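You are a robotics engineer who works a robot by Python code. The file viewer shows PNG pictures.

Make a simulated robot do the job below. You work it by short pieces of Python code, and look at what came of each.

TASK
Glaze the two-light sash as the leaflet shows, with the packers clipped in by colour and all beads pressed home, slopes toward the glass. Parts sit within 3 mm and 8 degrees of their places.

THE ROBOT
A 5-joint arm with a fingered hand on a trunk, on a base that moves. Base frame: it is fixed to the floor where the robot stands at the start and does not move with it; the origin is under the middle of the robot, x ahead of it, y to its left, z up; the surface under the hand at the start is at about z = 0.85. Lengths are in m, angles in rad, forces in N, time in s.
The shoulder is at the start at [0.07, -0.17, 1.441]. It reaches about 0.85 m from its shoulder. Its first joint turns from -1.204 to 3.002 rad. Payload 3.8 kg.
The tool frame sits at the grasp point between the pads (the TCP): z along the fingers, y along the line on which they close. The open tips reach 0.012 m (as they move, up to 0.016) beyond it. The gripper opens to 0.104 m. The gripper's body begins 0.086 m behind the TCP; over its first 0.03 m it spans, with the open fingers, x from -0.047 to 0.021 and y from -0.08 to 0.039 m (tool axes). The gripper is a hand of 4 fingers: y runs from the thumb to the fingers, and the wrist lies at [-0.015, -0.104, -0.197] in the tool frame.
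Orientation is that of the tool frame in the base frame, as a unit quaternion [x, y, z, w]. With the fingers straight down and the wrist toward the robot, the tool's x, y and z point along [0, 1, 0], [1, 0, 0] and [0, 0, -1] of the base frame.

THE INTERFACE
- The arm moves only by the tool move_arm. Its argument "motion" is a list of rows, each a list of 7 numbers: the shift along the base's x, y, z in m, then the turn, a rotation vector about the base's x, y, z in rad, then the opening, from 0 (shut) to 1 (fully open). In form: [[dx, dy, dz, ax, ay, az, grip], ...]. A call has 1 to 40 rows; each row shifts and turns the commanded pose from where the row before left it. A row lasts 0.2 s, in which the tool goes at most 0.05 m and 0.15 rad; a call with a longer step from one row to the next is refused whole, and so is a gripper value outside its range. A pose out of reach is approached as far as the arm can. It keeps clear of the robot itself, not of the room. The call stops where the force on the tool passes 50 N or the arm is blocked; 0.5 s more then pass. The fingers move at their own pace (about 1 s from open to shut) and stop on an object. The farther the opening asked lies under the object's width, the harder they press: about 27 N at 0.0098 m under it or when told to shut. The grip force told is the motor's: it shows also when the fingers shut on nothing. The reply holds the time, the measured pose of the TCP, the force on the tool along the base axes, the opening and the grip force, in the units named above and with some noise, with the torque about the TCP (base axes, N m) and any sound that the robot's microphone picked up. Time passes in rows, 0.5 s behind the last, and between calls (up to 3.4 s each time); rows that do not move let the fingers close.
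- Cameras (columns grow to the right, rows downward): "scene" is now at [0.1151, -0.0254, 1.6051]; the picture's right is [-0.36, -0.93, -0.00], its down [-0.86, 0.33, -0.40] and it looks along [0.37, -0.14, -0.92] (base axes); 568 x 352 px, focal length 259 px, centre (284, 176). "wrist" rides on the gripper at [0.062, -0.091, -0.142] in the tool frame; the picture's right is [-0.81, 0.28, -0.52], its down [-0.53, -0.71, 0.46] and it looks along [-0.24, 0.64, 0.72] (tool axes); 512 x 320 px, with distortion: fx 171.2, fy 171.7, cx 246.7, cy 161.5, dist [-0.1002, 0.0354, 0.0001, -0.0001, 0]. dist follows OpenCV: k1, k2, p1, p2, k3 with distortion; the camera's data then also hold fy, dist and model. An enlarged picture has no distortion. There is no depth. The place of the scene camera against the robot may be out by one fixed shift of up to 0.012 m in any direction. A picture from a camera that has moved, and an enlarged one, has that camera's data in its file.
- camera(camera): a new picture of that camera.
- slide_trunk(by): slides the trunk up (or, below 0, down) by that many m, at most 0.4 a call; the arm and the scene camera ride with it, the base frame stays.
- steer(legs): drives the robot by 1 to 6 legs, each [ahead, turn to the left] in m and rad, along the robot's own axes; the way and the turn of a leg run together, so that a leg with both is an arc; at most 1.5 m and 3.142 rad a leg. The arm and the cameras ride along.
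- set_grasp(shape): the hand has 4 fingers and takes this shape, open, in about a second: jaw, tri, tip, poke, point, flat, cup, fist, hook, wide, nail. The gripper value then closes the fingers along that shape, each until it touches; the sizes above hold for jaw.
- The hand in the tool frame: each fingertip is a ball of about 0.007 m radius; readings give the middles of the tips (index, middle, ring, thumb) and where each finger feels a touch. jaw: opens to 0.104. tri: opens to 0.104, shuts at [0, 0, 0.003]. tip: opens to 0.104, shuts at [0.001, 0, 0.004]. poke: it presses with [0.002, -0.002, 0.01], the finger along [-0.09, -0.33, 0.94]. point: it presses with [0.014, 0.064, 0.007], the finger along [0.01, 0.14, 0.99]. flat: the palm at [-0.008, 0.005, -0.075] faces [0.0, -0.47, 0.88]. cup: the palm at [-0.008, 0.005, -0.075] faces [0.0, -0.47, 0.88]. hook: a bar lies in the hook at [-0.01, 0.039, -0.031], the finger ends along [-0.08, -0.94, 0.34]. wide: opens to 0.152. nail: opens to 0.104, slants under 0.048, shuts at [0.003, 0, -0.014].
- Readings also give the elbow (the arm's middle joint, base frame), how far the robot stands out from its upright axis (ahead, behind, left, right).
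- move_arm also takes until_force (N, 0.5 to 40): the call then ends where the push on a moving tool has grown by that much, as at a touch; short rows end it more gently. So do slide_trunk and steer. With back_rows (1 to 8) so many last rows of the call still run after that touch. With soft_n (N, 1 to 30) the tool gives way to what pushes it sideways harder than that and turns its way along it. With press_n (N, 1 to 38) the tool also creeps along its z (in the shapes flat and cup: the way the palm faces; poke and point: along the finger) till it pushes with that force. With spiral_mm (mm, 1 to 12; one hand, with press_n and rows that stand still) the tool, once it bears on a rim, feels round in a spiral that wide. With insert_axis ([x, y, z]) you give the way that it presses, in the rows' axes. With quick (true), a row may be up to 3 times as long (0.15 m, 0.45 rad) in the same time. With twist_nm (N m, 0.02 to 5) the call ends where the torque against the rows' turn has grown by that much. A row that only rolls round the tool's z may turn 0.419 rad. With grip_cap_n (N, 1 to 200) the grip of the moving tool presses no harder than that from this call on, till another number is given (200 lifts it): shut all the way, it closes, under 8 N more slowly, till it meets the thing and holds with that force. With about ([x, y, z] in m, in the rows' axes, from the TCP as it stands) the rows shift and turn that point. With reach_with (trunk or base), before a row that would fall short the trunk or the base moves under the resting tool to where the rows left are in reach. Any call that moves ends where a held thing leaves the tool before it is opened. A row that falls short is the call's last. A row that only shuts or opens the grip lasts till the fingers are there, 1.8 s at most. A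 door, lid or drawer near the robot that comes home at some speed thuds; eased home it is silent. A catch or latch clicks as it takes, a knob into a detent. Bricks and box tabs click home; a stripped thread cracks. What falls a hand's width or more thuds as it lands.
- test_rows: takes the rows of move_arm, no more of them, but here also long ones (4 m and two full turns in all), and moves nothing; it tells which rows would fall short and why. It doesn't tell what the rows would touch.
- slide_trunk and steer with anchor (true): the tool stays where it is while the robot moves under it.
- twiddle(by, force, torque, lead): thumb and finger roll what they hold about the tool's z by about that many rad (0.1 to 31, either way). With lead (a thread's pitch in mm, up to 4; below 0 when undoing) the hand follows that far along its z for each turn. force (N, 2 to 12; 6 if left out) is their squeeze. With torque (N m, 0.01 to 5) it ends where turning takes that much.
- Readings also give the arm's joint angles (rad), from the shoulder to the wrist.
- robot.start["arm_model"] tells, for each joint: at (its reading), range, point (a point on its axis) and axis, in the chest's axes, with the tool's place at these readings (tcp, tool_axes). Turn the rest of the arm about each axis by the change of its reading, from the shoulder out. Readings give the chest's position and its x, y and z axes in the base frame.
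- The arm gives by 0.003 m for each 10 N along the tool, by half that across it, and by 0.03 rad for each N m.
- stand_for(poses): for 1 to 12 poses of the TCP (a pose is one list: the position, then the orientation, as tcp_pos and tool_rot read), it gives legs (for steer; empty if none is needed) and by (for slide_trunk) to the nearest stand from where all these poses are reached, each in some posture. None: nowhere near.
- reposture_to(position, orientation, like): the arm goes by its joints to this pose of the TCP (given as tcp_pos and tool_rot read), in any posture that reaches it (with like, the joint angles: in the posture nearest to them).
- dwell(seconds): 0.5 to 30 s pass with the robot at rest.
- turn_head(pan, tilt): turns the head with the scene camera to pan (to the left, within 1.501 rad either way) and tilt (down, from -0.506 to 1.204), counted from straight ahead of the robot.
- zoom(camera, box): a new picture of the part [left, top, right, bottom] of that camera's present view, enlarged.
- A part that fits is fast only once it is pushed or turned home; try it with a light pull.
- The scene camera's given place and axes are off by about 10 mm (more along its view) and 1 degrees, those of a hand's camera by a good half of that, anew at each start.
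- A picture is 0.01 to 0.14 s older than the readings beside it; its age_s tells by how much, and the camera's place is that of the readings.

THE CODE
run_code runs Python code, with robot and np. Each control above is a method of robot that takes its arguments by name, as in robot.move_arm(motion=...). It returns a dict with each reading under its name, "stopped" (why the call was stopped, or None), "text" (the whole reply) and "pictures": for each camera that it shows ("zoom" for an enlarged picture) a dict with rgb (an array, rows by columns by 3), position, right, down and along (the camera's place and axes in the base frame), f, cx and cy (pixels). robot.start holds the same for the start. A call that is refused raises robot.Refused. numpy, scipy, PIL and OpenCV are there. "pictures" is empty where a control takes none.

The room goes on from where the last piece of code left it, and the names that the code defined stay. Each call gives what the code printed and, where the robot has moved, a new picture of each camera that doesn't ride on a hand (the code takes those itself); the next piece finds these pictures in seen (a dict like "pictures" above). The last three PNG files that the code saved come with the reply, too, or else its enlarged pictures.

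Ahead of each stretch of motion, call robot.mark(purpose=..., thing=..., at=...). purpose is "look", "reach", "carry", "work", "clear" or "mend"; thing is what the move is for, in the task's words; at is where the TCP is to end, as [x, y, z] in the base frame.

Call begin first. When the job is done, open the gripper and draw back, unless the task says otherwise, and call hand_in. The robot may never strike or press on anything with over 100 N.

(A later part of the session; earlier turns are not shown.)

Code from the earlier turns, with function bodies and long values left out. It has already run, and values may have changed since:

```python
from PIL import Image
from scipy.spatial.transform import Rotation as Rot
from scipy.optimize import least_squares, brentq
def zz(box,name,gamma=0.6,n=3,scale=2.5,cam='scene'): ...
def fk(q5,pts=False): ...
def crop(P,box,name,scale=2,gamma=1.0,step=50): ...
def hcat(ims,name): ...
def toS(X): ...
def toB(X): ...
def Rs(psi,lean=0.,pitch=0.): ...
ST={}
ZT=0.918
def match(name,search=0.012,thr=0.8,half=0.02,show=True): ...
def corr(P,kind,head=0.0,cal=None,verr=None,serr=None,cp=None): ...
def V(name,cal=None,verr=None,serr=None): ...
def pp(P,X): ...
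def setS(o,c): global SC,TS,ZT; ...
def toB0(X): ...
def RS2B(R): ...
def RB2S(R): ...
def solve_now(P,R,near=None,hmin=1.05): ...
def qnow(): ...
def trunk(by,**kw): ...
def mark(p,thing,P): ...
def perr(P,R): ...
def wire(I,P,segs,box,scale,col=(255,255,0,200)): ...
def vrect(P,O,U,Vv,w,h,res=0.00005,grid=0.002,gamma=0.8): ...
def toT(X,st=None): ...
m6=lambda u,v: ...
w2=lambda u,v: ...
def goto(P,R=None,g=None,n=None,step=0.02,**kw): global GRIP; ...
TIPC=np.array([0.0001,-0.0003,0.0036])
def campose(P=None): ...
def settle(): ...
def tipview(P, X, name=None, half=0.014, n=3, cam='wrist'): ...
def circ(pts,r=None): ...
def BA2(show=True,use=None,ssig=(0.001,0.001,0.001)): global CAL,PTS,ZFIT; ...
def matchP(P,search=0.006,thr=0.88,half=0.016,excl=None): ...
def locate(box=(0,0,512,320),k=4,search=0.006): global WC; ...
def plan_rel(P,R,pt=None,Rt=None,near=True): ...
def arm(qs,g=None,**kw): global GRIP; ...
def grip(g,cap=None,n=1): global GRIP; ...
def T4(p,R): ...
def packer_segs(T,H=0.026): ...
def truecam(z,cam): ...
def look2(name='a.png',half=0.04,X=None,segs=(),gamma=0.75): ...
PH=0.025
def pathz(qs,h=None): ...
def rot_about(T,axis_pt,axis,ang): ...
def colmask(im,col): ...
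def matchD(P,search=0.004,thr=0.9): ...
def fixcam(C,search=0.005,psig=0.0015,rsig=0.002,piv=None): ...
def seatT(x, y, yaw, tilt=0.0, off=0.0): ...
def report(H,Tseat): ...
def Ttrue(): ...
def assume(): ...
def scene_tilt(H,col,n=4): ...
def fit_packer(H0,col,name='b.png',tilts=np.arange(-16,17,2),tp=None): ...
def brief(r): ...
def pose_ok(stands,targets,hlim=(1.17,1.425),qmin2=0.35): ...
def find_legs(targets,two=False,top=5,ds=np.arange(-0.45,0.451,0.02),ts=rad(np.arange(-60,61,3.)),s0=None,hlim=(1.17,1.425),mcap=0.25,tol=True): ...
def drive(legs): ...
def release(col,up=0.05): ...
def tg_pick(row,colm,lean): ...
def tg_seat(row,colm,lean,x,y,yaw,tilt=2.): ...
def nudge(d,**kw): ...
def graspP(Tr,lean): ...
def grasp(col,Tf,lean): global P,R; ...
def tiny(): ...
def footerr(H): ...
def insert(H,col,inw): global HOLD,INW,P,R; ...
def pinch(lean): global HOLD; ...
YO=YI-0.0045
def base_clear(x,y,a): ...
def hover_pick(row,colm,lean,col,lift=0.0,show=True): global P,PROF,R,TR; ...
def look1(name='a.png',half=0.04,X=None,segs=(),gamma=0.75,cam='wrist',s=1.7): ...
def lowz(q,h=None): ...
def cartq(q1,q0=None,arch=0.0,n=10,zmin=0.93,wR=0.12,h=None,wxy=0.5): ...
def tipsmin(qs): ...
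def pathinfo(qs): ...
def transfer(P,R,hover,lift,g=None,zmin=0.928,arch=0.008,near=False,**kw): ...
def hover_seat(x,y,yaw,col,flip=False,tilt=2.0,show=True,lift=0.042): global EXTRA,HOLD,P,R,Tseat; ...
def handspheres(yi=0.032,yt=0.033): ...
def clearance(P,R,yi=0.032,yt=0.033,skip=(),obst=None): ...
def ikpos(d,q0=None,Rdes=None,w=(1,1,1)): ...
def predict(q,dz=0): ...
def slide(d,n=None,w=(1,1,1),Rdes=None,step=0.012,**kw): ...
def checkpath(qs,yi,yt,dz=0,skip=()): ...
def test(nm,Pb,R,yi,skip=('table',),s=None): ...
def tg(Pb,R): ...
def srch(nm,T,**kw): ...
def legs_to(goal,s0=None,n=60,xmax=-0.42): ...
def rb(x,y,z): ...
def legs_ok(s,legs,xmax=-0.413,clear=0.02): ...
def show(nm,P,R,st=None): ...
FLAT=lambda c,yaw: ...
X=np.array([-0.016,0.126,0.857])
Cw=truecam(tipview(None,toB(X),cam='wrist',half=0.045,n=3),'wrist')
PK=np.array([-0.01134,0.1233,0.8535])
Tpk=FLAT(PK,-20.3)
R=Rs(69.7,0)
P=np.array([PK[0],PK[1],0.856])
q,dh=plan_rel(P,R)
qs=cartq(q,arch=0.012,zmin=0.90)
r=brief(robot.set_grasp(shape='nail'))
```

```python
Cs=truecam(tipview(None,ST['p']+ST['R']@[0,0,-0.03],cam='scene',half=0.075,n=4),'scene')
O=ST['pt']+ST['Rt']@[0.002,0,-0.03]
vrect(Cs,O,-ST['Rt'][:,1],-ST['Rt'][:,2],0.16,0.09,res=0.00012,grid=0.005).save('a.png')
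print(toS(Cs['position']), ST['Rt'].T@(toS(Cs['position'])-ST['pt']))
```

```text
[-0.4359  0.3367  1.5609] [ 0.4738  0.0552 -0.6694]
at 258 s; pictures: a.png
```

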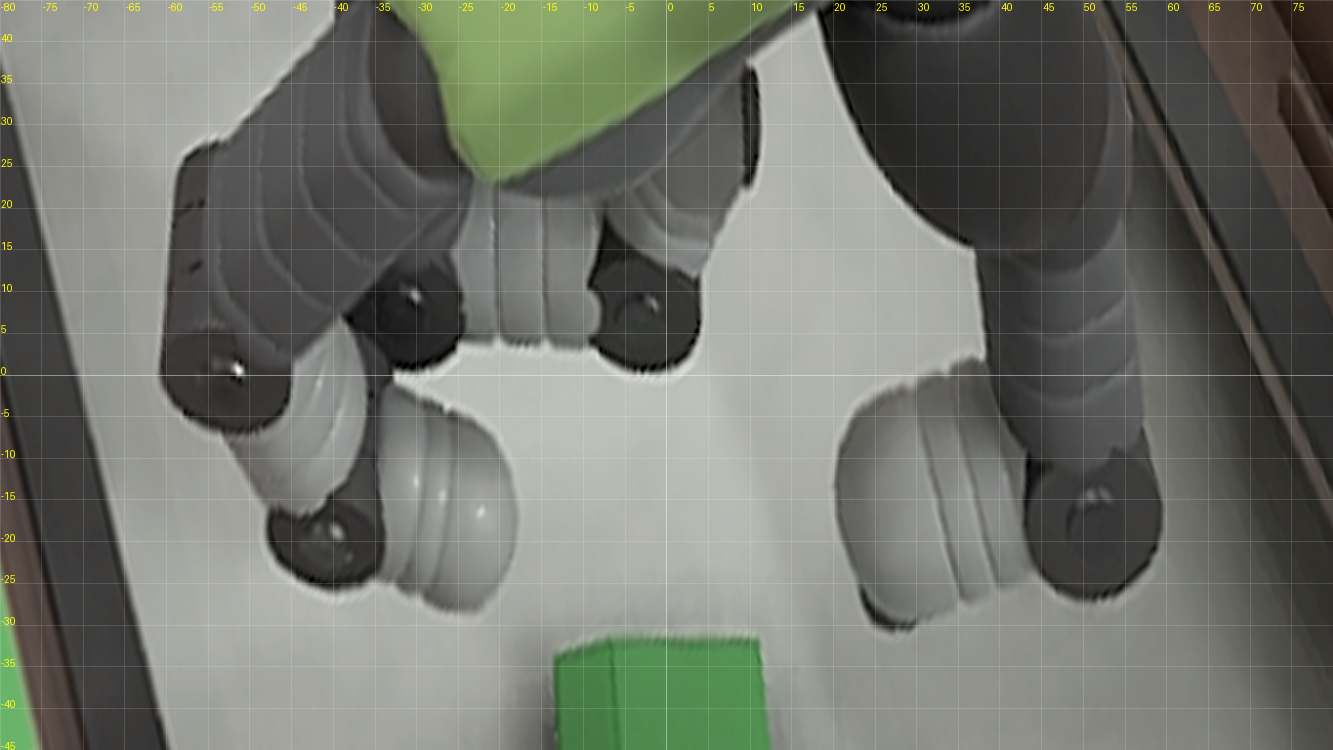

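```python
er=P-ST['pt']; er[2]=0; d=er-0.0012*ST['Rt'][:,1]+0.0015*(-ST['Rt'][:,0]); d[2]=0; print(d)
nudge(d,g=0.315); print(ST['fingertips'])
r=trunk(-0.052,until_force=3.5); print(r.get('touch'))
locate((0,0,512,320)); print(ST['Rt'])
look2(X=ST['pt']+[0,0,0.012],segs=packer_segs(Tpk,PH),half=0.04)
```

```text
[ 0.     -0.0016  0.    ]
  nudge turns by 0.19 deg
t 258.7 [-0.0129  0.1214  0.8921] F [-0.1, -0.1, 0.1] w 0.0347 ff 0 h 1.3647
[[0.0022, 0.0232, -0.0138], [-0.0087, -0.0028, -0.0479], [-0.0251, -0.0068, -0.056], [0.0024, -0.0238, -0.0158]]
t 262.4 [-0.0111  0.1218  0.8417] F [0.2, -0.3, 3.2] w 0.0337 ff 0 h 1.3160 the force on the tool changed by as much as was asked; the c
[[0.0058, 0.0189, -0.0075], None, None, None]
true TCP [-0.0106  0.1217  0.8424] n 47 med 0.03, fix mm [-0.1  0.8 -0.4] mrad [-0.1  0.2  0. ] sd [0.5 1.1 0.4]
[[-0.9392  0.3434 -0.0006]
 [ 0.3434  0.9392  0.0009]
 [ 0.0009  0.0006 -1.    ]]
at 262 s; pictures: scene, a.png
```

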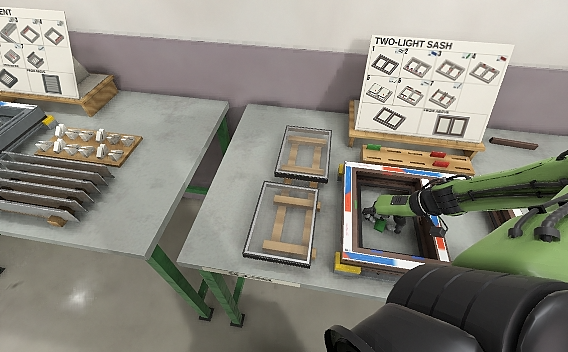

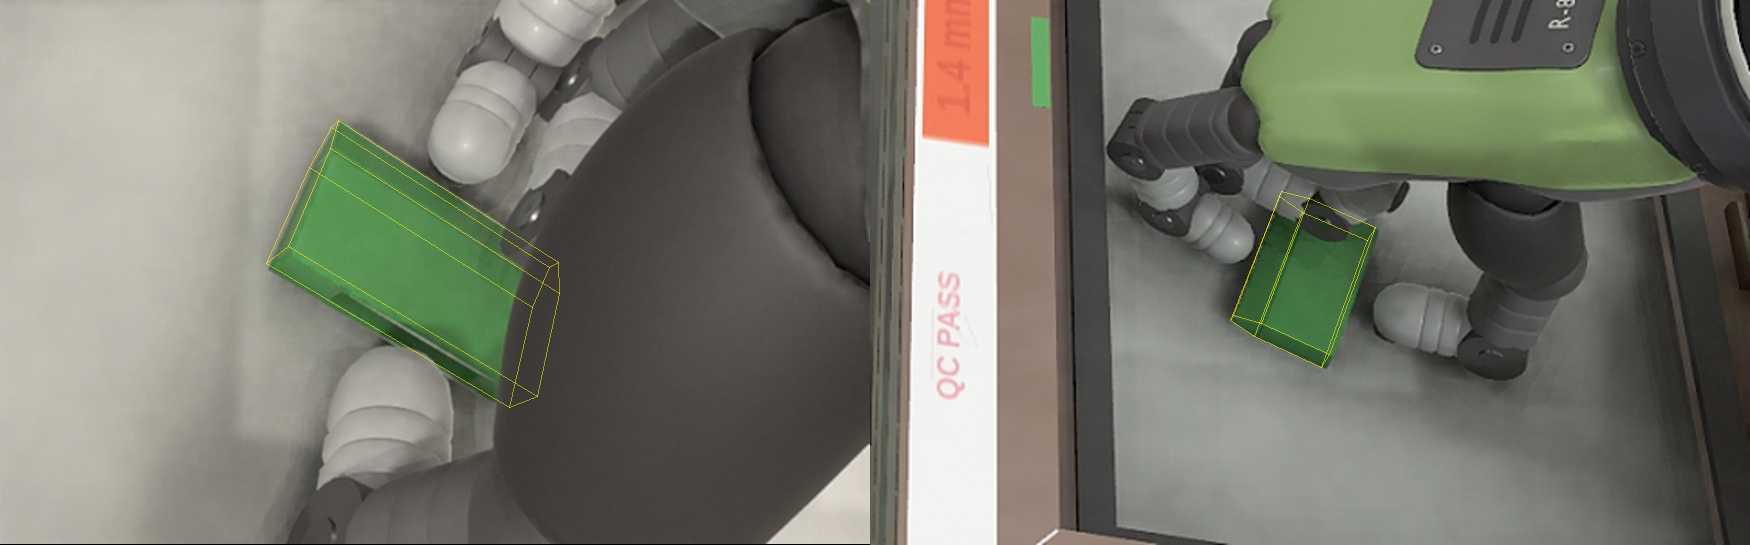

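```python
r=grip(0.0,cap=5); print(r.get('touch'))
assume()
look2(X=ST['pt']+[0,0,0.012],segs=packer_segs(Tpk,PH),half=0.035)
```

```text
t 263.7 [-0.0113  0.1213  0.8416] F [-0.1, -0.7, 3.4] w 0.0220 ff 5 h 1.3160
  tips [0.0037, 0.017, -0.0143] [0.0018, -0.02, -0.0146]
[[0.0039, 0.0125, -0.0108], None, None, [0.001, -0.0147, -0.0122]]
at 264 s; pictures: scene, a.png
```

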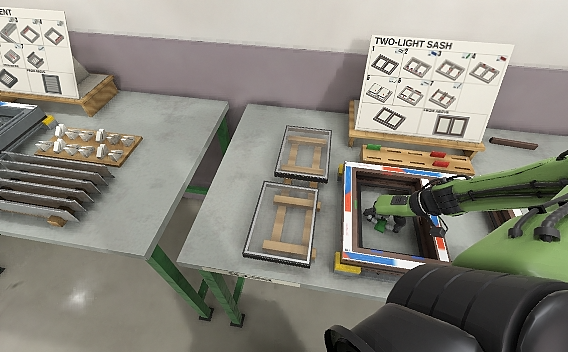

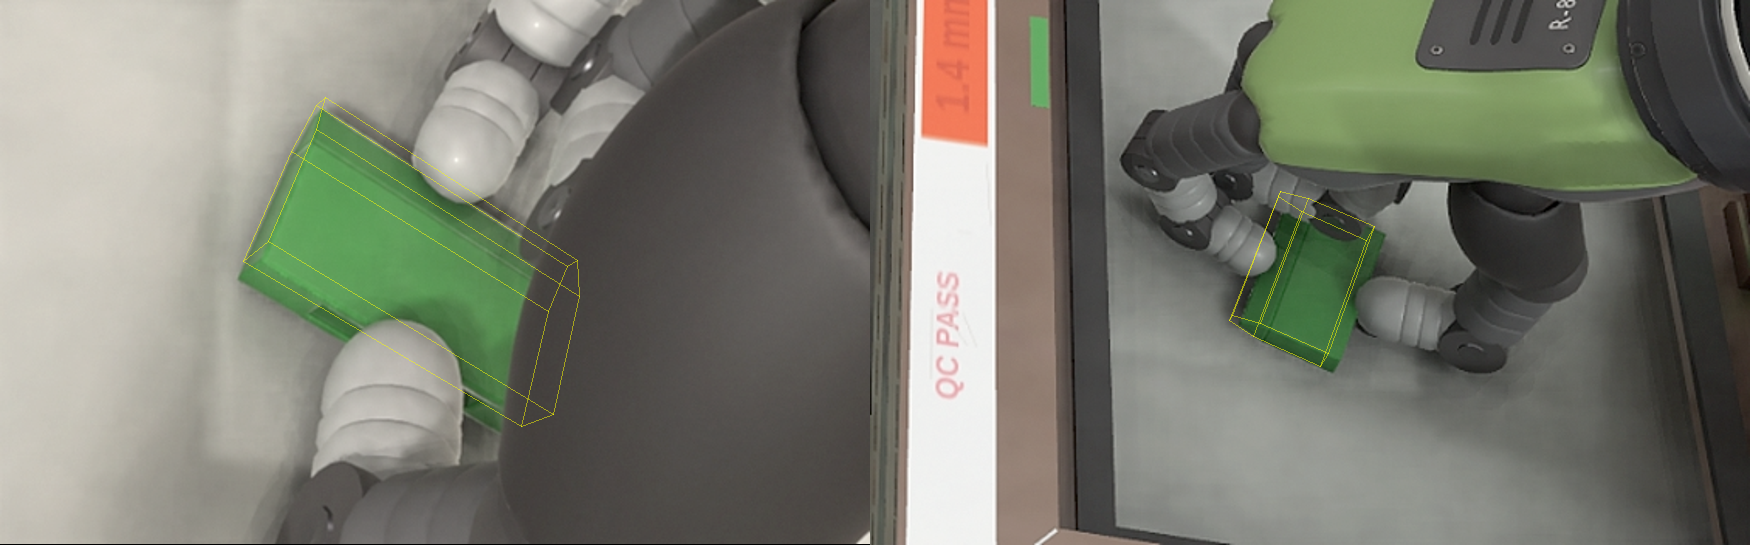

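```python
r=trunk(0.008); print(r.get('touch'),r['fingertips'][0],r['fingertips'][3]); print(r['text'][:300])
assume()
look2(X=ST['pt']+[0,0,0.012],half=0.035)
```

```text
t 264.4 [-0.0128  0.1207  0.85  ] F [-0.1, 0.5, -0.8] w 0.0207 ff 5 h 1.3239
[[0.0008, 0.0132, -0.0093], None, None, [0.0007, -0.0135, -0.0109]] [0.0038, 0.0166, -0.0132] [0.0023, -0.019, -0.0152]
time_s: 264.4
tcp_pos: [0.3903, -0.0145, 0.85]
tool_rot: [0.279, 0.96, -0.002, -0.002]
contact_force: [-0.1, 0.5, -0.8]
torque: [0.02, 0.01, 0.01]
gripper_width: 0.0207
finger_force: 4.8
shape: nail
fingertips: [[0.0038, 0.0166, -0.0132], [-0.0084, -0.0016, -0.0565], [-0.0242, -0.0055, -0.0627], [0.
at 264 s; pictures: scene, a.png
```

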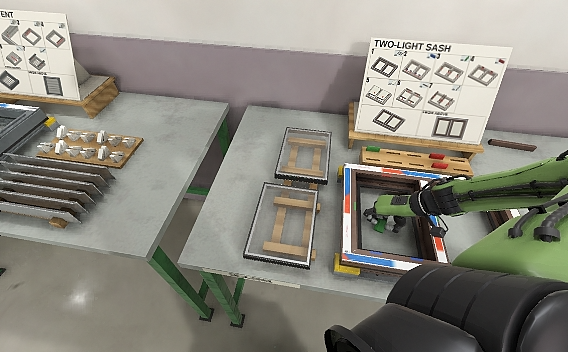

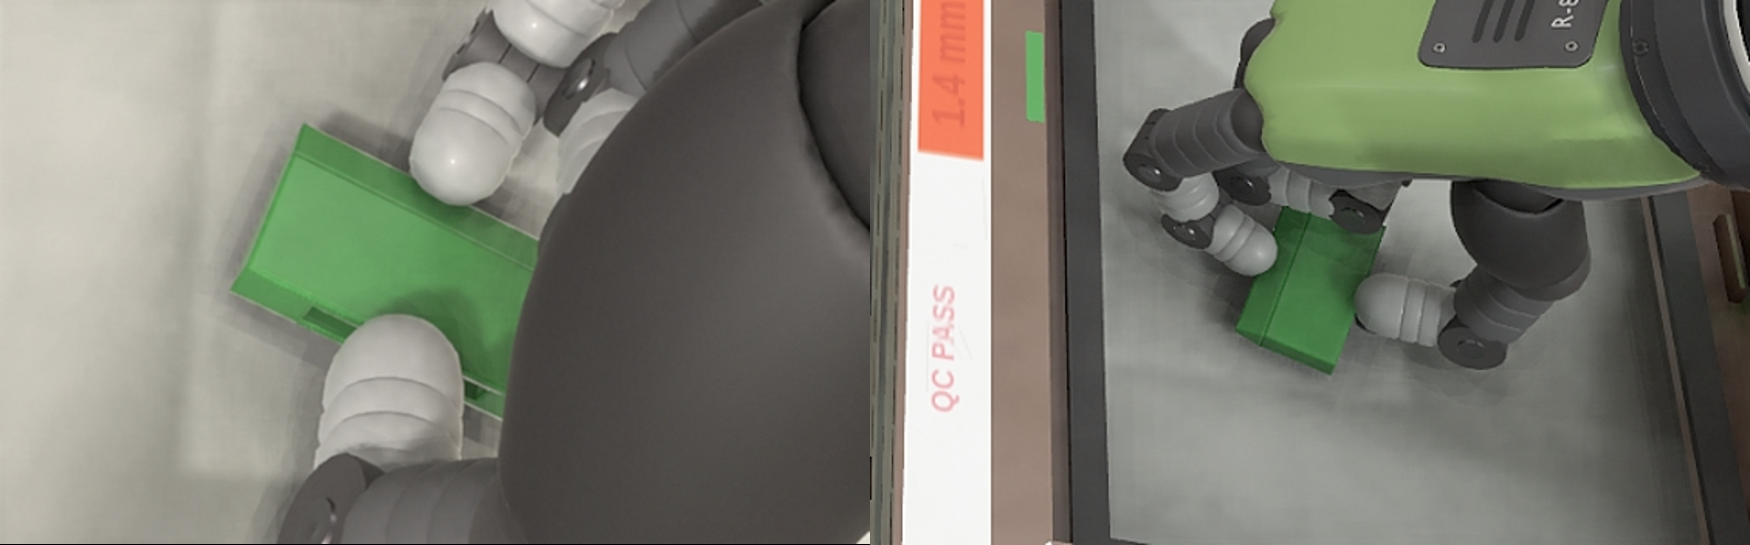

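```python
r=brief(robot.dwell(seconds=1.5)); print(r.get('touch'),r['fingertips'][0],r['fingertips'][3])
locate((0,0,512,320))
cs=look2(X=ST['pt']+[0,0,0.010],half=0.03)
crop(cs[0],(0,0,999,999),'a.png',2.5,0.7,20); crop(cs[1],(100,0,468,352),'b.png',2.5,0.7,20)
```

```text
t 265.9 [-0.0124  0.1208  0.8498] F [-0.6, -1.1, -0.3] w 0.0194 ff 5 h 1.3238
[[0.0007, 0.0134, -0.0093], None, None, [0.0005, -0.0133, -0.0104]] [0.0038, 0.0166, -0.0132] [0.0023, -0.019, -0.0152]
true TCP [-0.0106  0.1214  0.8496] n 47 med 0.06, fix mm [ 0.5  0.2 -0.9] mrad [-0.2  0.9 -0.4] sd [0.4 0.9 0.4]
at 266 s; pictures: scene, a.png, b.png
```

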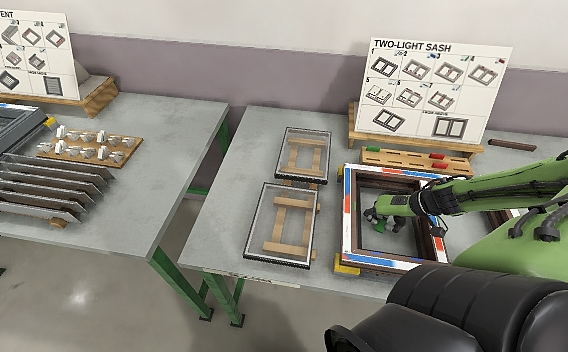

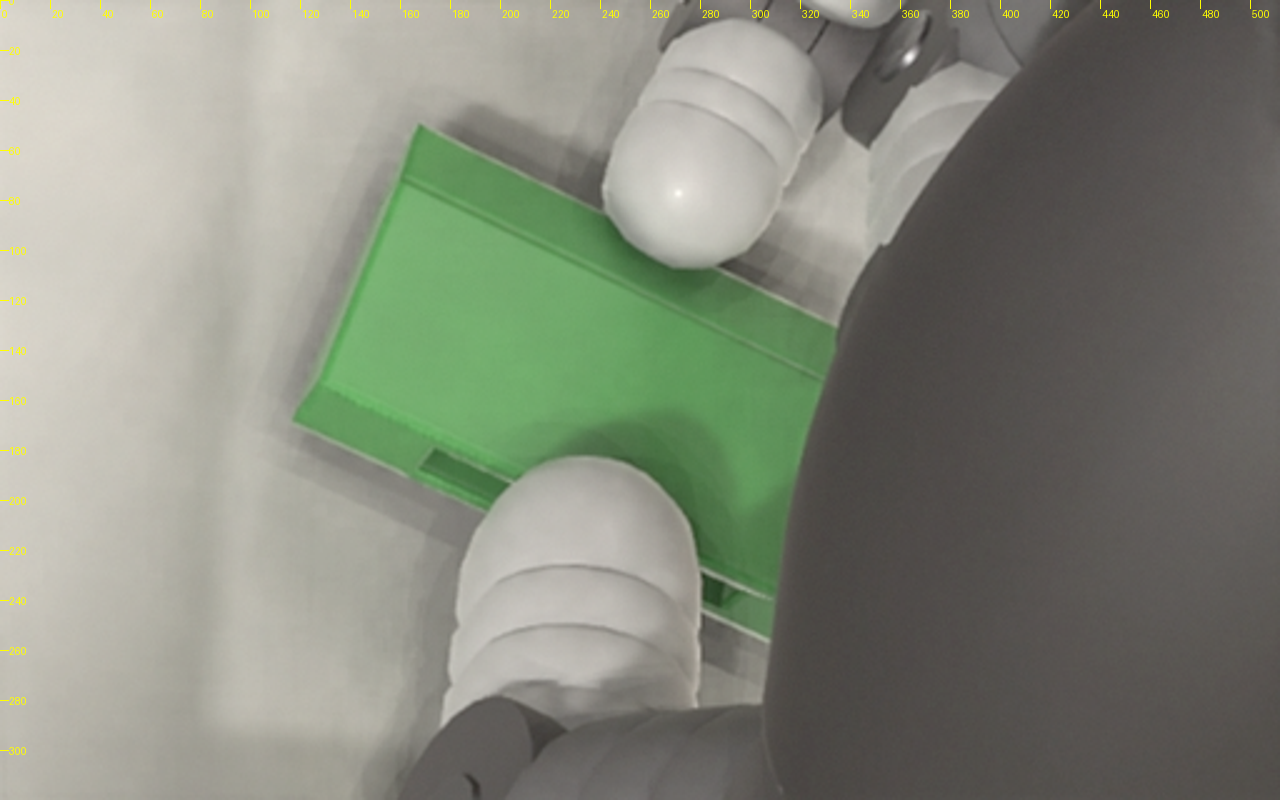

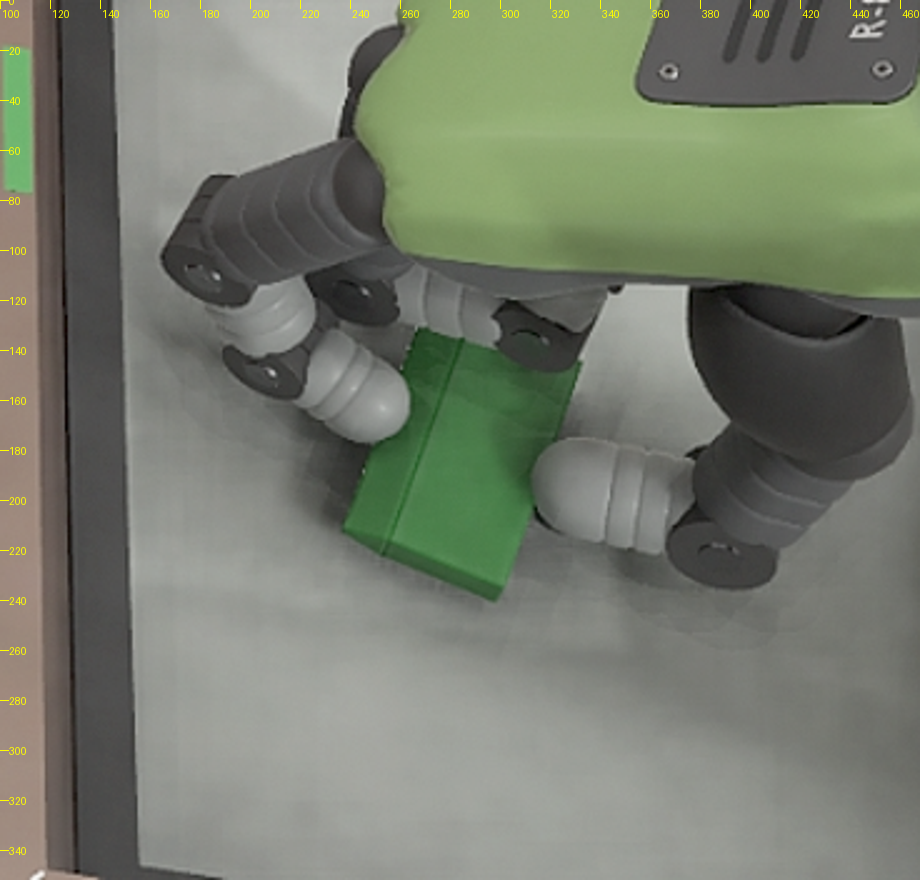

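```python
def posefit(obs,T0):
    def TT(x): return T4(x[:3],np.eye(3))@T0@T4([0,0,-.0125],Rot.from_rotvec(x[3:]).as_matrix())@T4([0,0,.0125],np.eye(3))
    def res(x):
        T=TT(x); return np.concatenate([pp(C,toB((T@np.r_[X,1])[:3]))-np.array(uv) for C,X,uv in obs])
    s=least_squares(res,np.zeros(6),x_scale=[1e-3]*3+[0.05]*3); print('  rms px %.2f'%np.sqrt(np.mean(s.fun**2)),'shift',np.round(s.x[:3]*1000,1),'rot',np.round(np.degrees(s.x[3:]),1)); return TT(s.x)
W_=lambda u,v:(u/2.5,v/2.5); S_=lambda u,v:(u/2.5+100,v/2.5)
obs=[(cs[0],(.0012,-.022,0),W_(419,124)),(cs[0],(.0035,-.022,-.007),W_(403,180)),(cs[0],(.0035,-.022,-PH),W_(322,383)),(cs[0],(-.0035,-.022,-PH),W_(293,421)),
 (cs[1],(.0012,-.022,0),S_(343,527)),(cs[1],(.0035,-.022,-.007),S_(389,541)),(cs[1],(.0035,-.022,-PH),S_(503,586)),(cs[1],(-.0035,-.022,-PH),S_(497,601)),(cs[1],(.0035,.022,-PH),S_(582,362)),(cs[1],(.0035,.022,-.007),S_(463,339)),(cs[1],(.0012,.022,0),S_(416,328))]
Tn=posefit(obs,Tpk); print(Tn)
print([np.round((Tn@[a,b,c,1])[2],4) for b in (-.022,.022) for a,c in ((-.0012,0),(-.0035,-.007),(-.0035,-PH))])
HN=np.linalg.inv(Ttrue())@Tn; print(HN)
tiny()
```

```text
rms px 2.04 shift [-0.9 -2.1  3.7] rot [ 1.6 -3.  -1.2]
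[[-0.0015  0.947   0.3211 -0.0083]
 [ 0.0565 -0.3205  0.9456  0.133 ]
 [ 0.9984  0.0195 -0.053   0.8566]
 [ 0.      0.      0.      1.    ]]
[np.float64(0.855), np.float64(0.853), np.float64(0.854), np.float64(0.8558), np.float64(0.8539), np.float64(0.8548)]
[[ 0.021  -0.9995  0.0243  0.0017]
 [ 0.0538  0.0254  0.9982  0.0117]
 [-0.9983 -0.0197  0.0543 -0.007 ]
 [ 0.      0.      0.      1.    ]]
at 266 s; pictures: a.png
```

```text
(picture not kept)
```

```python
BX=[175,105,325,199]
def wz(): return zz(BX,None,n=3,cam='wrist')
z0=wz()
r=trunk(0.012); print(r.get('touch'),r['fingertips'][0],r['fingertips'][3])
z1=wz()
a=np.asarray(z0['rgb']).astype(float); b=np.asarray(z1['rgb']).astype(float)
hcat([crop(z0,(0,0,999,999),None,1.2,0.7,0),crop(z1,(0,0,999,999),None,1.2,0.7,0),Image.fromarray(np.clip(128+3*(b-a),0,255).astype(np.uint8)).resize((614,384))],'a.png')
```

```text
t 266.8 [-0.0117  0.1201  0.8627] F [-0.3, 1.0, 0.0] w 0.0194 ff 5 h 1.3351
[[0.001, 0.0133, -0.0091], None, None, [0.0013, -0.0136, -0.0101]] [0.0038, 0.0166, -0.0132] [0.0023, -0.019, -0.0152]
at 267 s; pictures: scene, a.png
```

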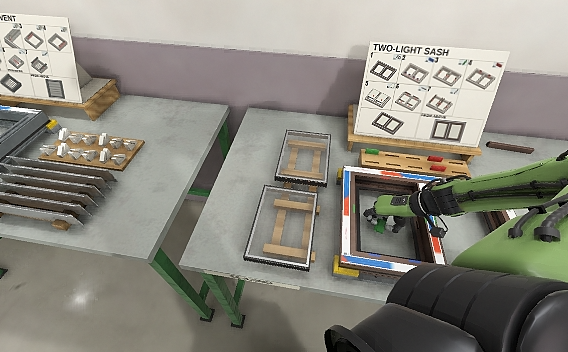

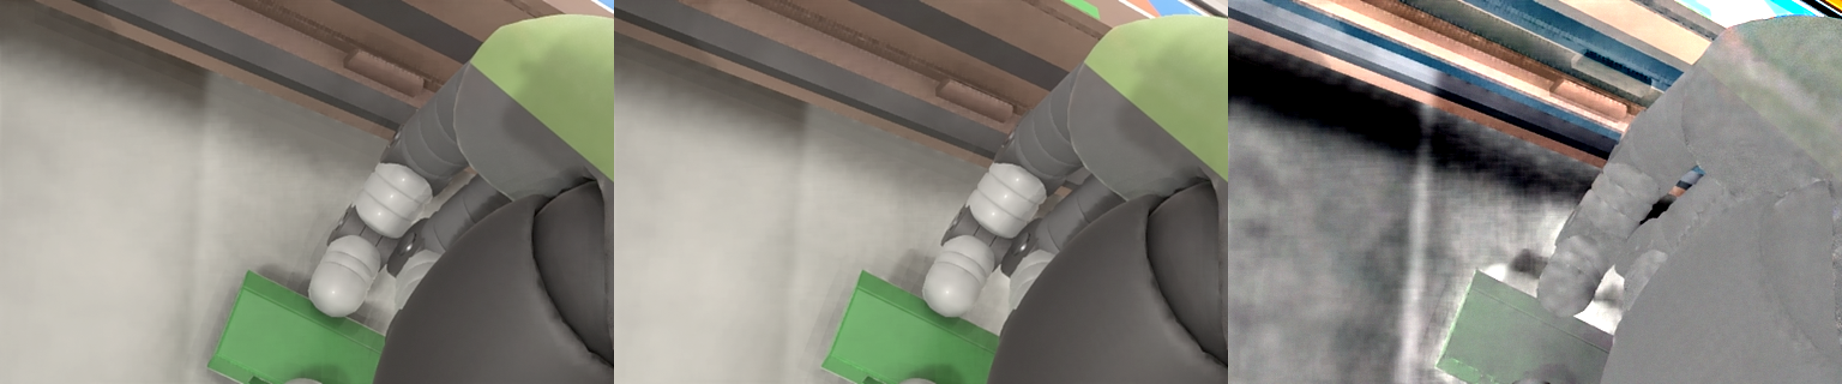

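```python
for y in (0.04,0.06,0.08,0.10):
    print('y',y); show('  lay',[0.146,y,0.915],Rs(90,0))
    for ln in (-50,-55,-60):
        show('  regrasp %d'%ln,[0.146,y+0.005,0.926],Rs(0,ln)); print('     ',clearance([0.146,y+0.005,0.926],Rs(0,ln),.036,.0365))
print(clearance([0,YO-0.009,0.897],Rs(0,35),.027,.027,skip=('table',)))
tiny()
```

```text
y 0.04
  lay [('h 1.021 m -0.16', array([-0.89,  1.98,  0.29,  1.8 ,  1.28])), ('h 1.106 m 0.05', array([-0.94,  1.91,  0.5 ,  1.58,  1.2 ]))]
  regrasp -50 [('h 1.244 m 0.43', array([ 0.  ,  1.03,  1.64, -1.58,  0.43]))]
      {'sashF': 'index 11.5'}
  regrasp -55 [('h 1.185 m 0.30', array([ 0.05,  1.09,  1.71, -1.71,  0.33]))]
      {'sashL': 'camera 16.0', 'sashF': 'index 11.6'}
  regrasp -60 [('h 1.107 m 0.17', array([ 0.17,  1.16,  1.78, -1.84,  0.18]))]
      {'sashL': 'camera 1.8', 'sashF': 'index 11.7'}
y 0.06
  lay [('h 1.141 m 0.19', array([-0.94,  1.9 ,  0.64,  1.44,  1.19]))]
  regrasp -50 [('h 1.210 m 0.33', array([ 0.08,  1.03,  1.7 , -1.68,  0.36]))]
      {'sashF': 'index 11.5'}
  regrasp -55 [('h 1.128 m 0.17', array([ 0.2 ,  1.1 ,  1.77, -1.83,  0.2 ]))]
      {'sashL': 'camera 16.0', 'sashF': 'index 11.6'}
  regrasp -60 []
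      {'sashL': 'camera 1.8', 'sashF': 'index 11.7'}
y 0.08
  lay [('h 1.158 m 0.22', array([-0.93,  1.91,  0.73,  1.35,  1.2 ]))]
  regrasp -50 [('h 1.157 m 0.20', array([ 0.21,  1.03,  1.76, -1.81,  0.25]))]
      {'sashF': 'index 11.5'}
  regrasp -55 []
      {'sashL': 'camera 16.6', 'sashF': 'index 11.6'}
  regrasp -60 []
      {'sashL': 'camera 3.5', 'sashF': 'index 11.7'}
y 0.1
  lay [('h 1.168 m 0.23', array([-0.93,  1.92,  0.81,  1.27,  1.22]))]
  regrasp -50 []
      {'sashF': 'index 11.5'}
  regrasp -55 []
      {'sashF': 'index 11.6'}
  regrasp -60 []
      {'sashL': 'camera 15.1', 'sashF': 'index 11.7'}
{'sashL': 'thumb 3.9', 'ledgeLL': 'index 5.4'}
at 267 s; pictures: a.png
```

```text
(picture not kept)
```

```python
assume()
# packer centre in the tool frame, and the wanted pose: flat, long axis along x
cN=(HN@[0,0,-.0125,1])[:3]; print(cN)
R=Rs(91.3,0); Pk=np.array([0.1463,0.05,ZT+0.0035]); P=Pk-R@cN; print(P)
q,dh=plan_rel(P,R); print(np.round(q,2),dh,ST['cp'][2]+dh)
qs=cartq(q,arch=0.03,zmin=0.93,wR=0.3,n=12); print(pathinfo(qs)); print([np.round(predict(x)[0],3) for x in qs])
# elbow and forearm heights at the end
p_,R_,pts=fk(q,True); print([np.round(toS(ST['cp']+ST['cR']@a+[0,0,dh]),3) for a in pts])
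tiny()
```

```text
[ 0.0014 -0.0008 -0.0077]
[0.1477 0.0508 0.9138]
[-0.95  1.91  0.57  1.52  1.18] -0.21019835224749217 1.1249016477525078
rows 10, lowest 0.850, highest TCP 1.125, most tilt 0 deg
[array([0.014, 0.116, 0.88 ]), array([0.037, 0.111, 0.899]), array([0.058, 0.104, 0.921]), array([0.077, 0.097, 0.945]), array([0.094, 0.09 , 0.97 ]), array([0.108, 0.083, 0.995]), array([0.12 , 0.076, 1.02 ]), array([0.129, 0.069, 1.044]), array([0.136, 0.064, 1.066]), array([0.141, 0.059, 1.086]), array([0.145, 0.055, 1.106]), array([0.148, 0.051, 1.124])]
[array([-0.438,  0.263,  1.125]), array([-0.393,  0.21 ,  1.125]), array([-0.103,  0.037,  1.166]), array([ 0.162, -0.054,  1.112]), array([ 0.161, -0.021,  1.068])]
at 267 s; pictures: a.png
```

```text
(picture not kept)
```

```python
mark('mend','dropped green packer',P)
r=arm(qs,step=0.02,astep=0.06); print(r.get('touch'))
if r['gripper_width']>0.015:
    r=trunk(dh+0.022); print(r.get('touch'))
    locate((0,0,512,320)); print(ST['pt']-P); Tn=Ttrue()@HN; print(Tn)
    look2(X=ST['pt']-[0,0,0.005],segs=packer_segs(Tn,PH),half=0.04)
```

```text
t 270.8 [0.1454 0.0513 1.1267] F [-1.3, -0.9, -0.7] w 0.0193 ff 5 h 1.3351
[[0.0023, 0.0131, -0.0084], None, None, [0.001, -0.0134, -0.0098]]
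t 273.5 [0.1446 0.0512 0.9393] F [0.7, 0.1, 0.4] w 0.0193 ff 5 h 1.1500
[[0.0025, 0.0129, -0.0078], None, None, [0.0015, -0.0133, -0.0098]]
true TCP [0.1461 0.0523 0.9377] n 118 med 0.07, fix mm [ 0.4  0.2 -0.3] mrad [ 0.   0.1 -1.1] sd [0.2 0.2 0.4]
[-0.0016  0.0014  0.0239]
[[-0.0263  0.9986 -0.0462  0.1441]
 [ 0.0488  0.0475  0.9977  0.0639]
 [ 0.9985  0.024  -0.05    0.9448]
 [ 0.      0.      0.      1.    ]]
at 274 s; pictures: scene, a.png
```

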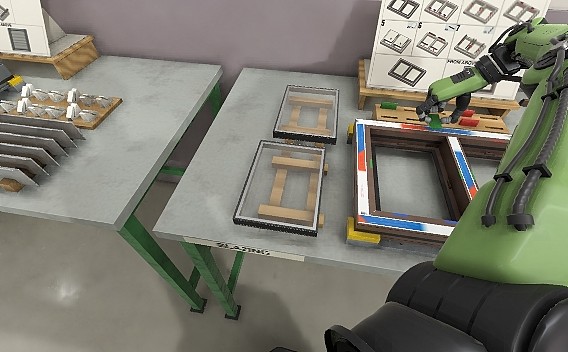

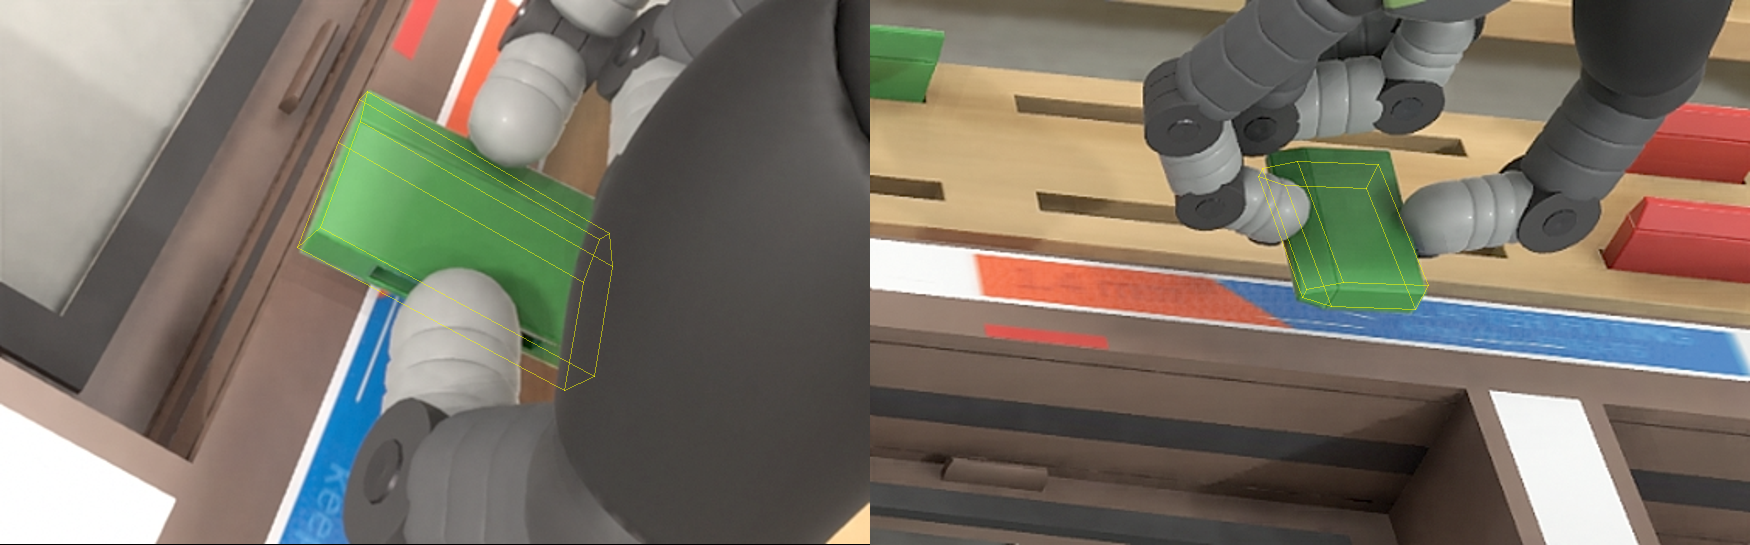

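```python
r=trunk(-0.030,until_force=3); print(r.get('touch')); assume(); print(ST['pt'])
grip(0.33,cap=200)
look2(X=ST['pt']+[0,0,0.005],half=0.04)
```

```text
t 275.8 [0.145  0.0503 0.913 ] F [1.3, -0.2, 1.6] w 0.0194 ff 5 h 1.1231 the force on the tool changed by as much as was asked; the c
[[0.0014, 0.0137, -0.0089], None, None, [0.0004, -0.0127, -0.0103]]
[0.147  0.0522 0.9138]
t 277.2 [0.1452 0.05   0.9125] F [0.3, -0.8, 0.1] w 0.0349 ff 0 h 1.1230
  tips [0.0019, 0.0245, -0.0149] [0.0011, -0.0254, -0.0146]
at 277 s; pictures: scene, a.png
```

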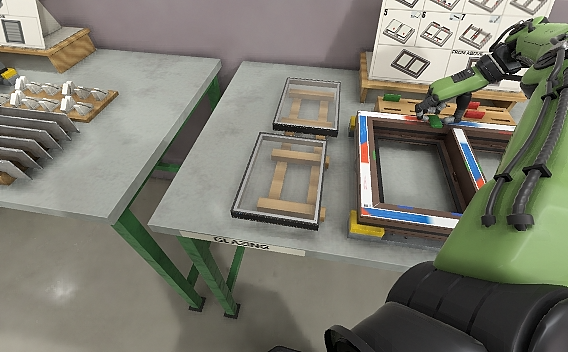

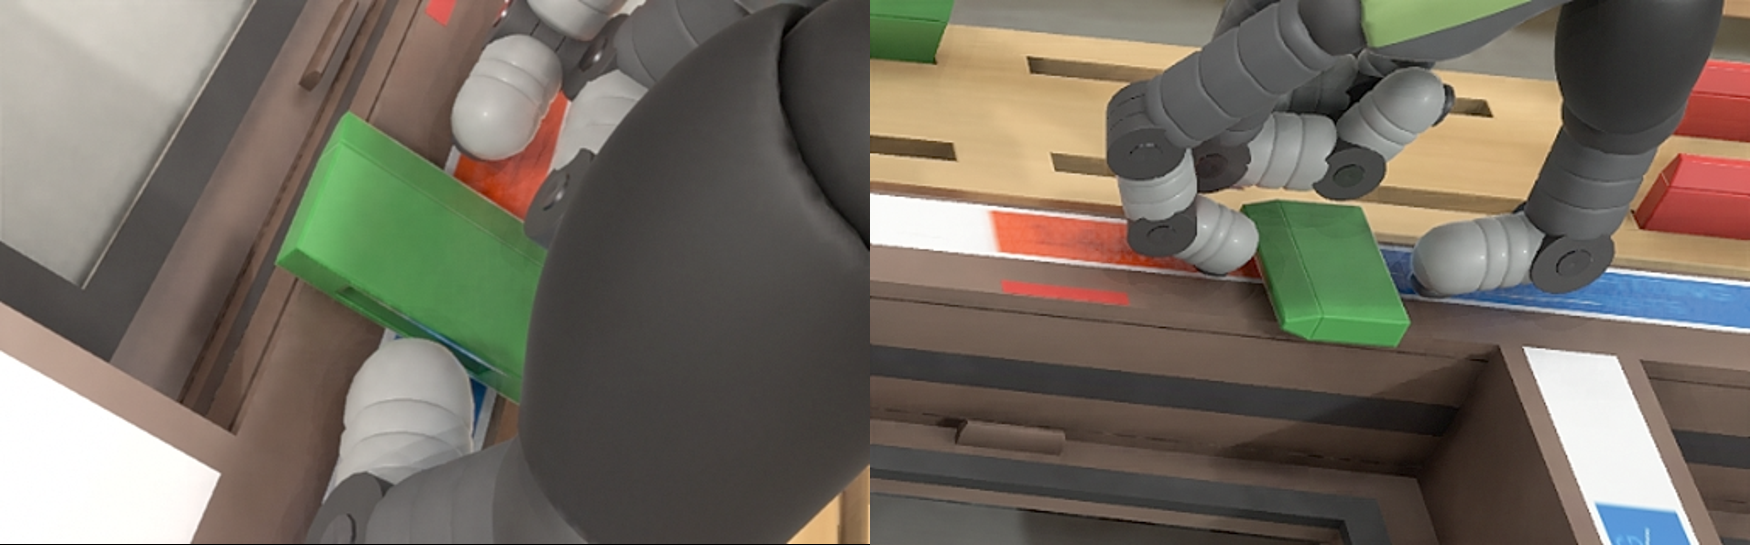

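```python
mark('mend','dropped green packer',ST['pt']+[0,0,0.09])
trunk(0.09); brief(robot.set_grasp(shape='tip')); GRIP=1.0
locate((0,0,512,320))
X=np.array([0.146,0.052,ZT+0.007])
Cw=truecam(tipview(None,toB(X),cam='wrist',half=0.04,n=3),'wrist'); Cs=truecam(tipview(None,toB(X),cam='scene',half=0.04,n=3),'scene')
hcat([vrect(Cw,X,[0,-1,0],[1,0,0],0.07,0.07,res=0.0001,grid=0.005),vrect(Cs,X,[0,-1,0],[1,0,0],0.07,0.07,res=0.0001,grid=0.005)],'a.png')
```

```text
t 278.8 [0.1464 0.0501 1.0026] F [-0.4, 0.2, -0.1] w 0.0347 ff 0 h 1.2131
t 279.7 [0.1454 0.0505 1.0034] F [-0.4, 0.5, -0.1] w 0.0963 ff 0 h 1.2131
true TCP [0.1466 0.0515 1.0027] n 165 med 0.06, fix mm [-0.9 -0.3 -0.3] mrad [-0.2  0.  -1.6] sd [0.2 0.2 0.3]
at 286 s; pictures: scene, a.png
```

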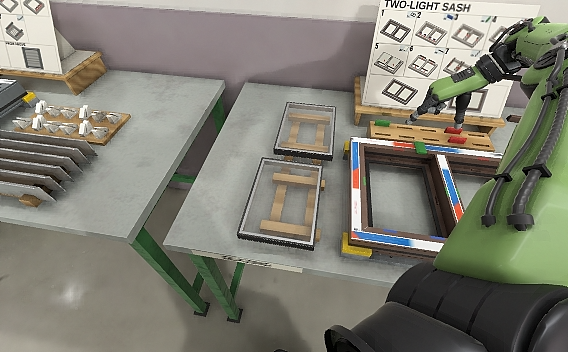

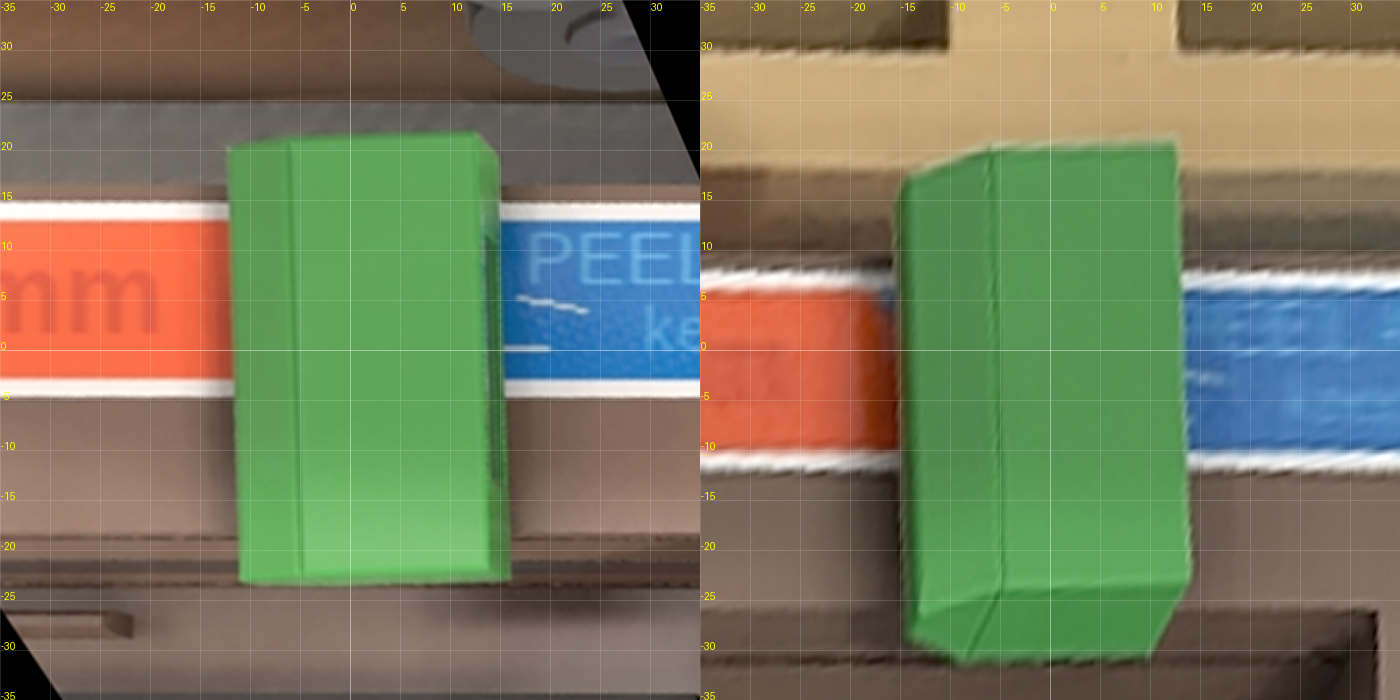

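```python
Tpk=FLAT([0.1455,0.0513,ZT+0.0035],1.6)
R=Rs(1.6,-55); Pb=(Tpk@[0.0024,0,-0.0085,1])[:3]; P=Pb-R@TIPC; print(Pb,P)
q,dh=plan_rel(P,R,near=False); print(np.round(q,2),dh,ST['cp'][2]+dh)
def joints(q,dz=0): return np.array([toS(ST['cp']+ST['cR']@a+[0,0,dz]) for a in fk(q,True)[2]])
print(np.round(joints(q,dh),3))
EXTRA=np.array([[.066,-.098,-.15],[.085,-.098,-.15]])
qs=cartq(q,arch=0.02,zmin=0.96,n=12); print(pathinfo(qs)); EXTRA=np.zeros((0,3))
for x in qs: print(np.round(predict(x)[0],3),np.round(predict(x)[1][:,2],2),np.round(joints(x)[2:4].ravel(),3),np.round(x,2))
print(checkpath(qs,.05,.05))
tiny()
```

```text
[0.1454 0.0553 0.9239] [0.1456 0.0582 0.926 ]
[ 0.08  1.09  1.75 -1.74  0.29] -0.03991796103162537 1.1731820389683747
[[-0.438  0.263  1.173]
 [-0.393  0.211  1.173]
 [-0.165  0.01   1.019]
 [ 0.037  0.208  1.053]
 [ 0.071  0.173  1.028]]
rows 22, lowest 0.960, highest TCP 1.010, most tilt 55 deg
[0.18  0.051 0.995] [ 0.08 -0.03 -1.  ] [-0.105  0.034  1.257  0.161 -0.048  1.196] [-0.91  1.9   0.61  1.31  1.29]
[0.215 0.048 0.991] [ 0.19 -0.04 -0.98] [-0.11   0.026  1.257  0.156 -0.046  1.187] [-0.85  1.87  0.68  1.08  1.35]
[0.251 0.043 0.992] [ 0.35 -0.06 -0.94] [-0.119  0.012  1.254  0.148 -0.044  1.173] [-0.75  1.82  0.78  0.81  1.33]
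[0.286 0.035 0.998] [ 0.51 -0.13 -0.85] [-0.129 -0.002  1.247  0.139 -0.033  1.155] [-0.65  1.76  0.89  0.49  1.26]
[0.31  0.024 1.003] [ 0.62 -0.25 -0.75] [-0.14  -0.017  1.23   0.126 -0.009  1.13 ] [-0.53  1.68  1.05  0.1   1.19]
[0.312 0.013 1.007] [ 0.63 -0.41 -0.66] [-0.152 -0.03   1.2    0.111  0.028  1.106] [-0.38  1.57  1.21 -0.33  1.09]
[0.296 0.007 1.009] [ 0.56 -0.54 -0.63] [-0.16  -0.032  1.162  0.098  0.07   1.095] [-0.21  1.44  1.35 -0.72  0.98]
[0.271 0.01  1.006] [ 0.43 -0.63 -0.65] [-0.16  -0.023  1.127  0.091  0.109  1.097] [-0.05  1.32  1.44 -1.03  0.83]
[0.243 0.019 1.   ] [ 0.3  -0.69 -0.65] [-0.158 -0.011  1.104  0.084  0.14   1.102] [ 0.04  1.24  1.52 -1.26  0.68]
[0.213 0.031 0.991] [ 0.19 -0.75 -0.63] [-0.159 -0.003  1.088  0.071  0.165  1.102] [ 0.08  1.19  1.59 -1.44  0.53]
[0.181 0.045 0.98 ] [ 0.11 -0.79 -0.6 ] [-0.161  0.003  1.075  0.055  0.188  1.099] [ 0.08  1.14  1.68 -1.59  0.4 ]
[0.146 0.058 0.966] [ 0.02 -0.82 -0.57] [-0.165  0.01   1.059  0.037  0.208  1.093] [ 0.08  1.09  1.75 -1.74  0.29]
{}
at 286 s; pictures: a.png
```

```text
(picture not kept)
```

```python
EXTRA=np.array([[.066,-.098,-.15],[.085,-.098,-.15]])
qs=cartq(q,arch=0.02,zmin=0.96,n=12,wxy=0.9); print(pathinfo(qs)); EXTRA=np.zeros((0,3))
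xm=max(predict(x)[0][0] for x in qs); print(xm,checkpath(qs,.05,.05)); assert xm<0.32
mark('mend','dropped green packer',P)
arm(qs,g=0.56)
trunk(dh+0.016)
locate((0,0,512,320)); print(ST['pt']-P,np.round(np.degrees(Rot.from_matrix(ST['Rt']@R.T).as_rotvec()),1),ST['fingertips'])
look2(X=Pb+[0,0,0.008],segs=packer_segs(Tpk,PH),half=0.04)
```

```text
rows 22, lowest 0.960, highest TCP 1.009, most tilt 55 deg
0.300688875765737 {}
t 291.4 [0.1439 0.0565 0.9662] F [-0.2, -0.3, -0.1] w 0.0578 ff 0 h 1.2142
t 292.3 [0.144  0.0567 0.9415] F [0.3, -0.3, 0.2] w 0.0578 ff 0 h 1.1890
true TCP [0.1465 0.0567 0.9421] n 41 med 0.09, fix mm [-0.2  0.7 -1.4] mrad [ 1.  -0.1 -0.6] sd [0.6 1.1 0.4]
[ 0.0009 -0.0015  0.016 ] [-0.2 -0.   0.2] [[-0.0008, 0.0361, 0.0041], [-0.0094, -0.0038, -0.0472], [-0.0253, -0.0077, -0.0546], [0.0, -0.037, 0.0029]]
at 292 s; pictures: scene, a.png
```

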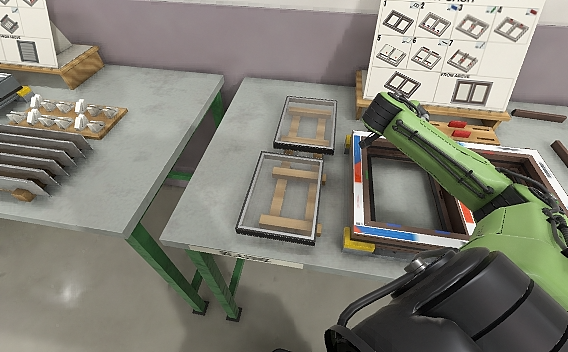

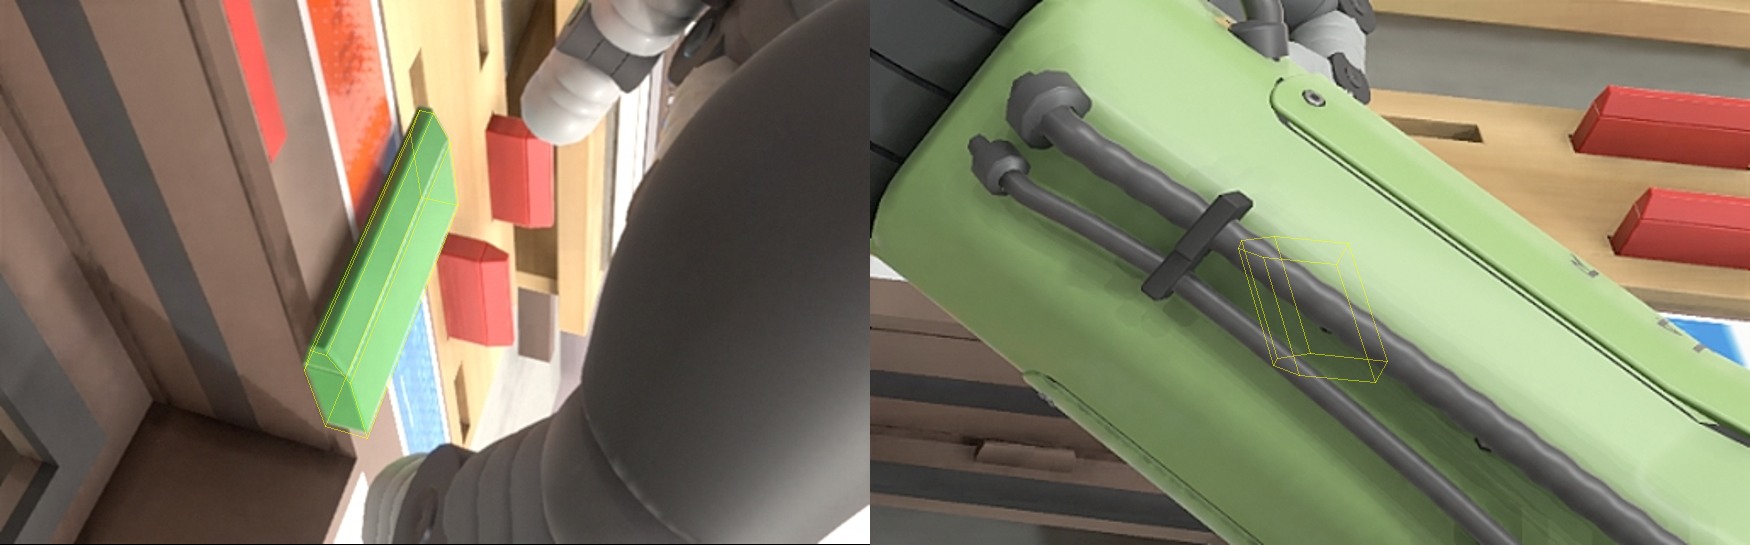

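```python
trunk(-0.0162,until_force=4)
locate((0,0,512,320)); print(ST['pt']-P)
print('ball in packer frame',np.round((np.linalg.inv(Tpk)@np.r_[ST['pt']+ST['Rt']@TIPC,1])[:3]*1000,1))
look1(X=Pb,segs=packer_segs(Tpk,PH),half=0.03,s=2.2)
```

```text
t 294.1 [0.1445 0.0576 0.9267] F [-0.4, 0.0, 0.5] w 0.0578 ff 0 h 1.1755
true TCP [0.147  0.0574 0.9252] n 33 med 0.08, fix mm [-0.3  0.2 -0.6] mrad [ 0.4 -0.2 -0.4] sd [0.6 1.2 0.3]
[ 0.0014 -0.0008 -0.0008]
ball in packer frame [ 1.6  1.4 -9.4]
at 294 s; pictures: scene, a.png
```

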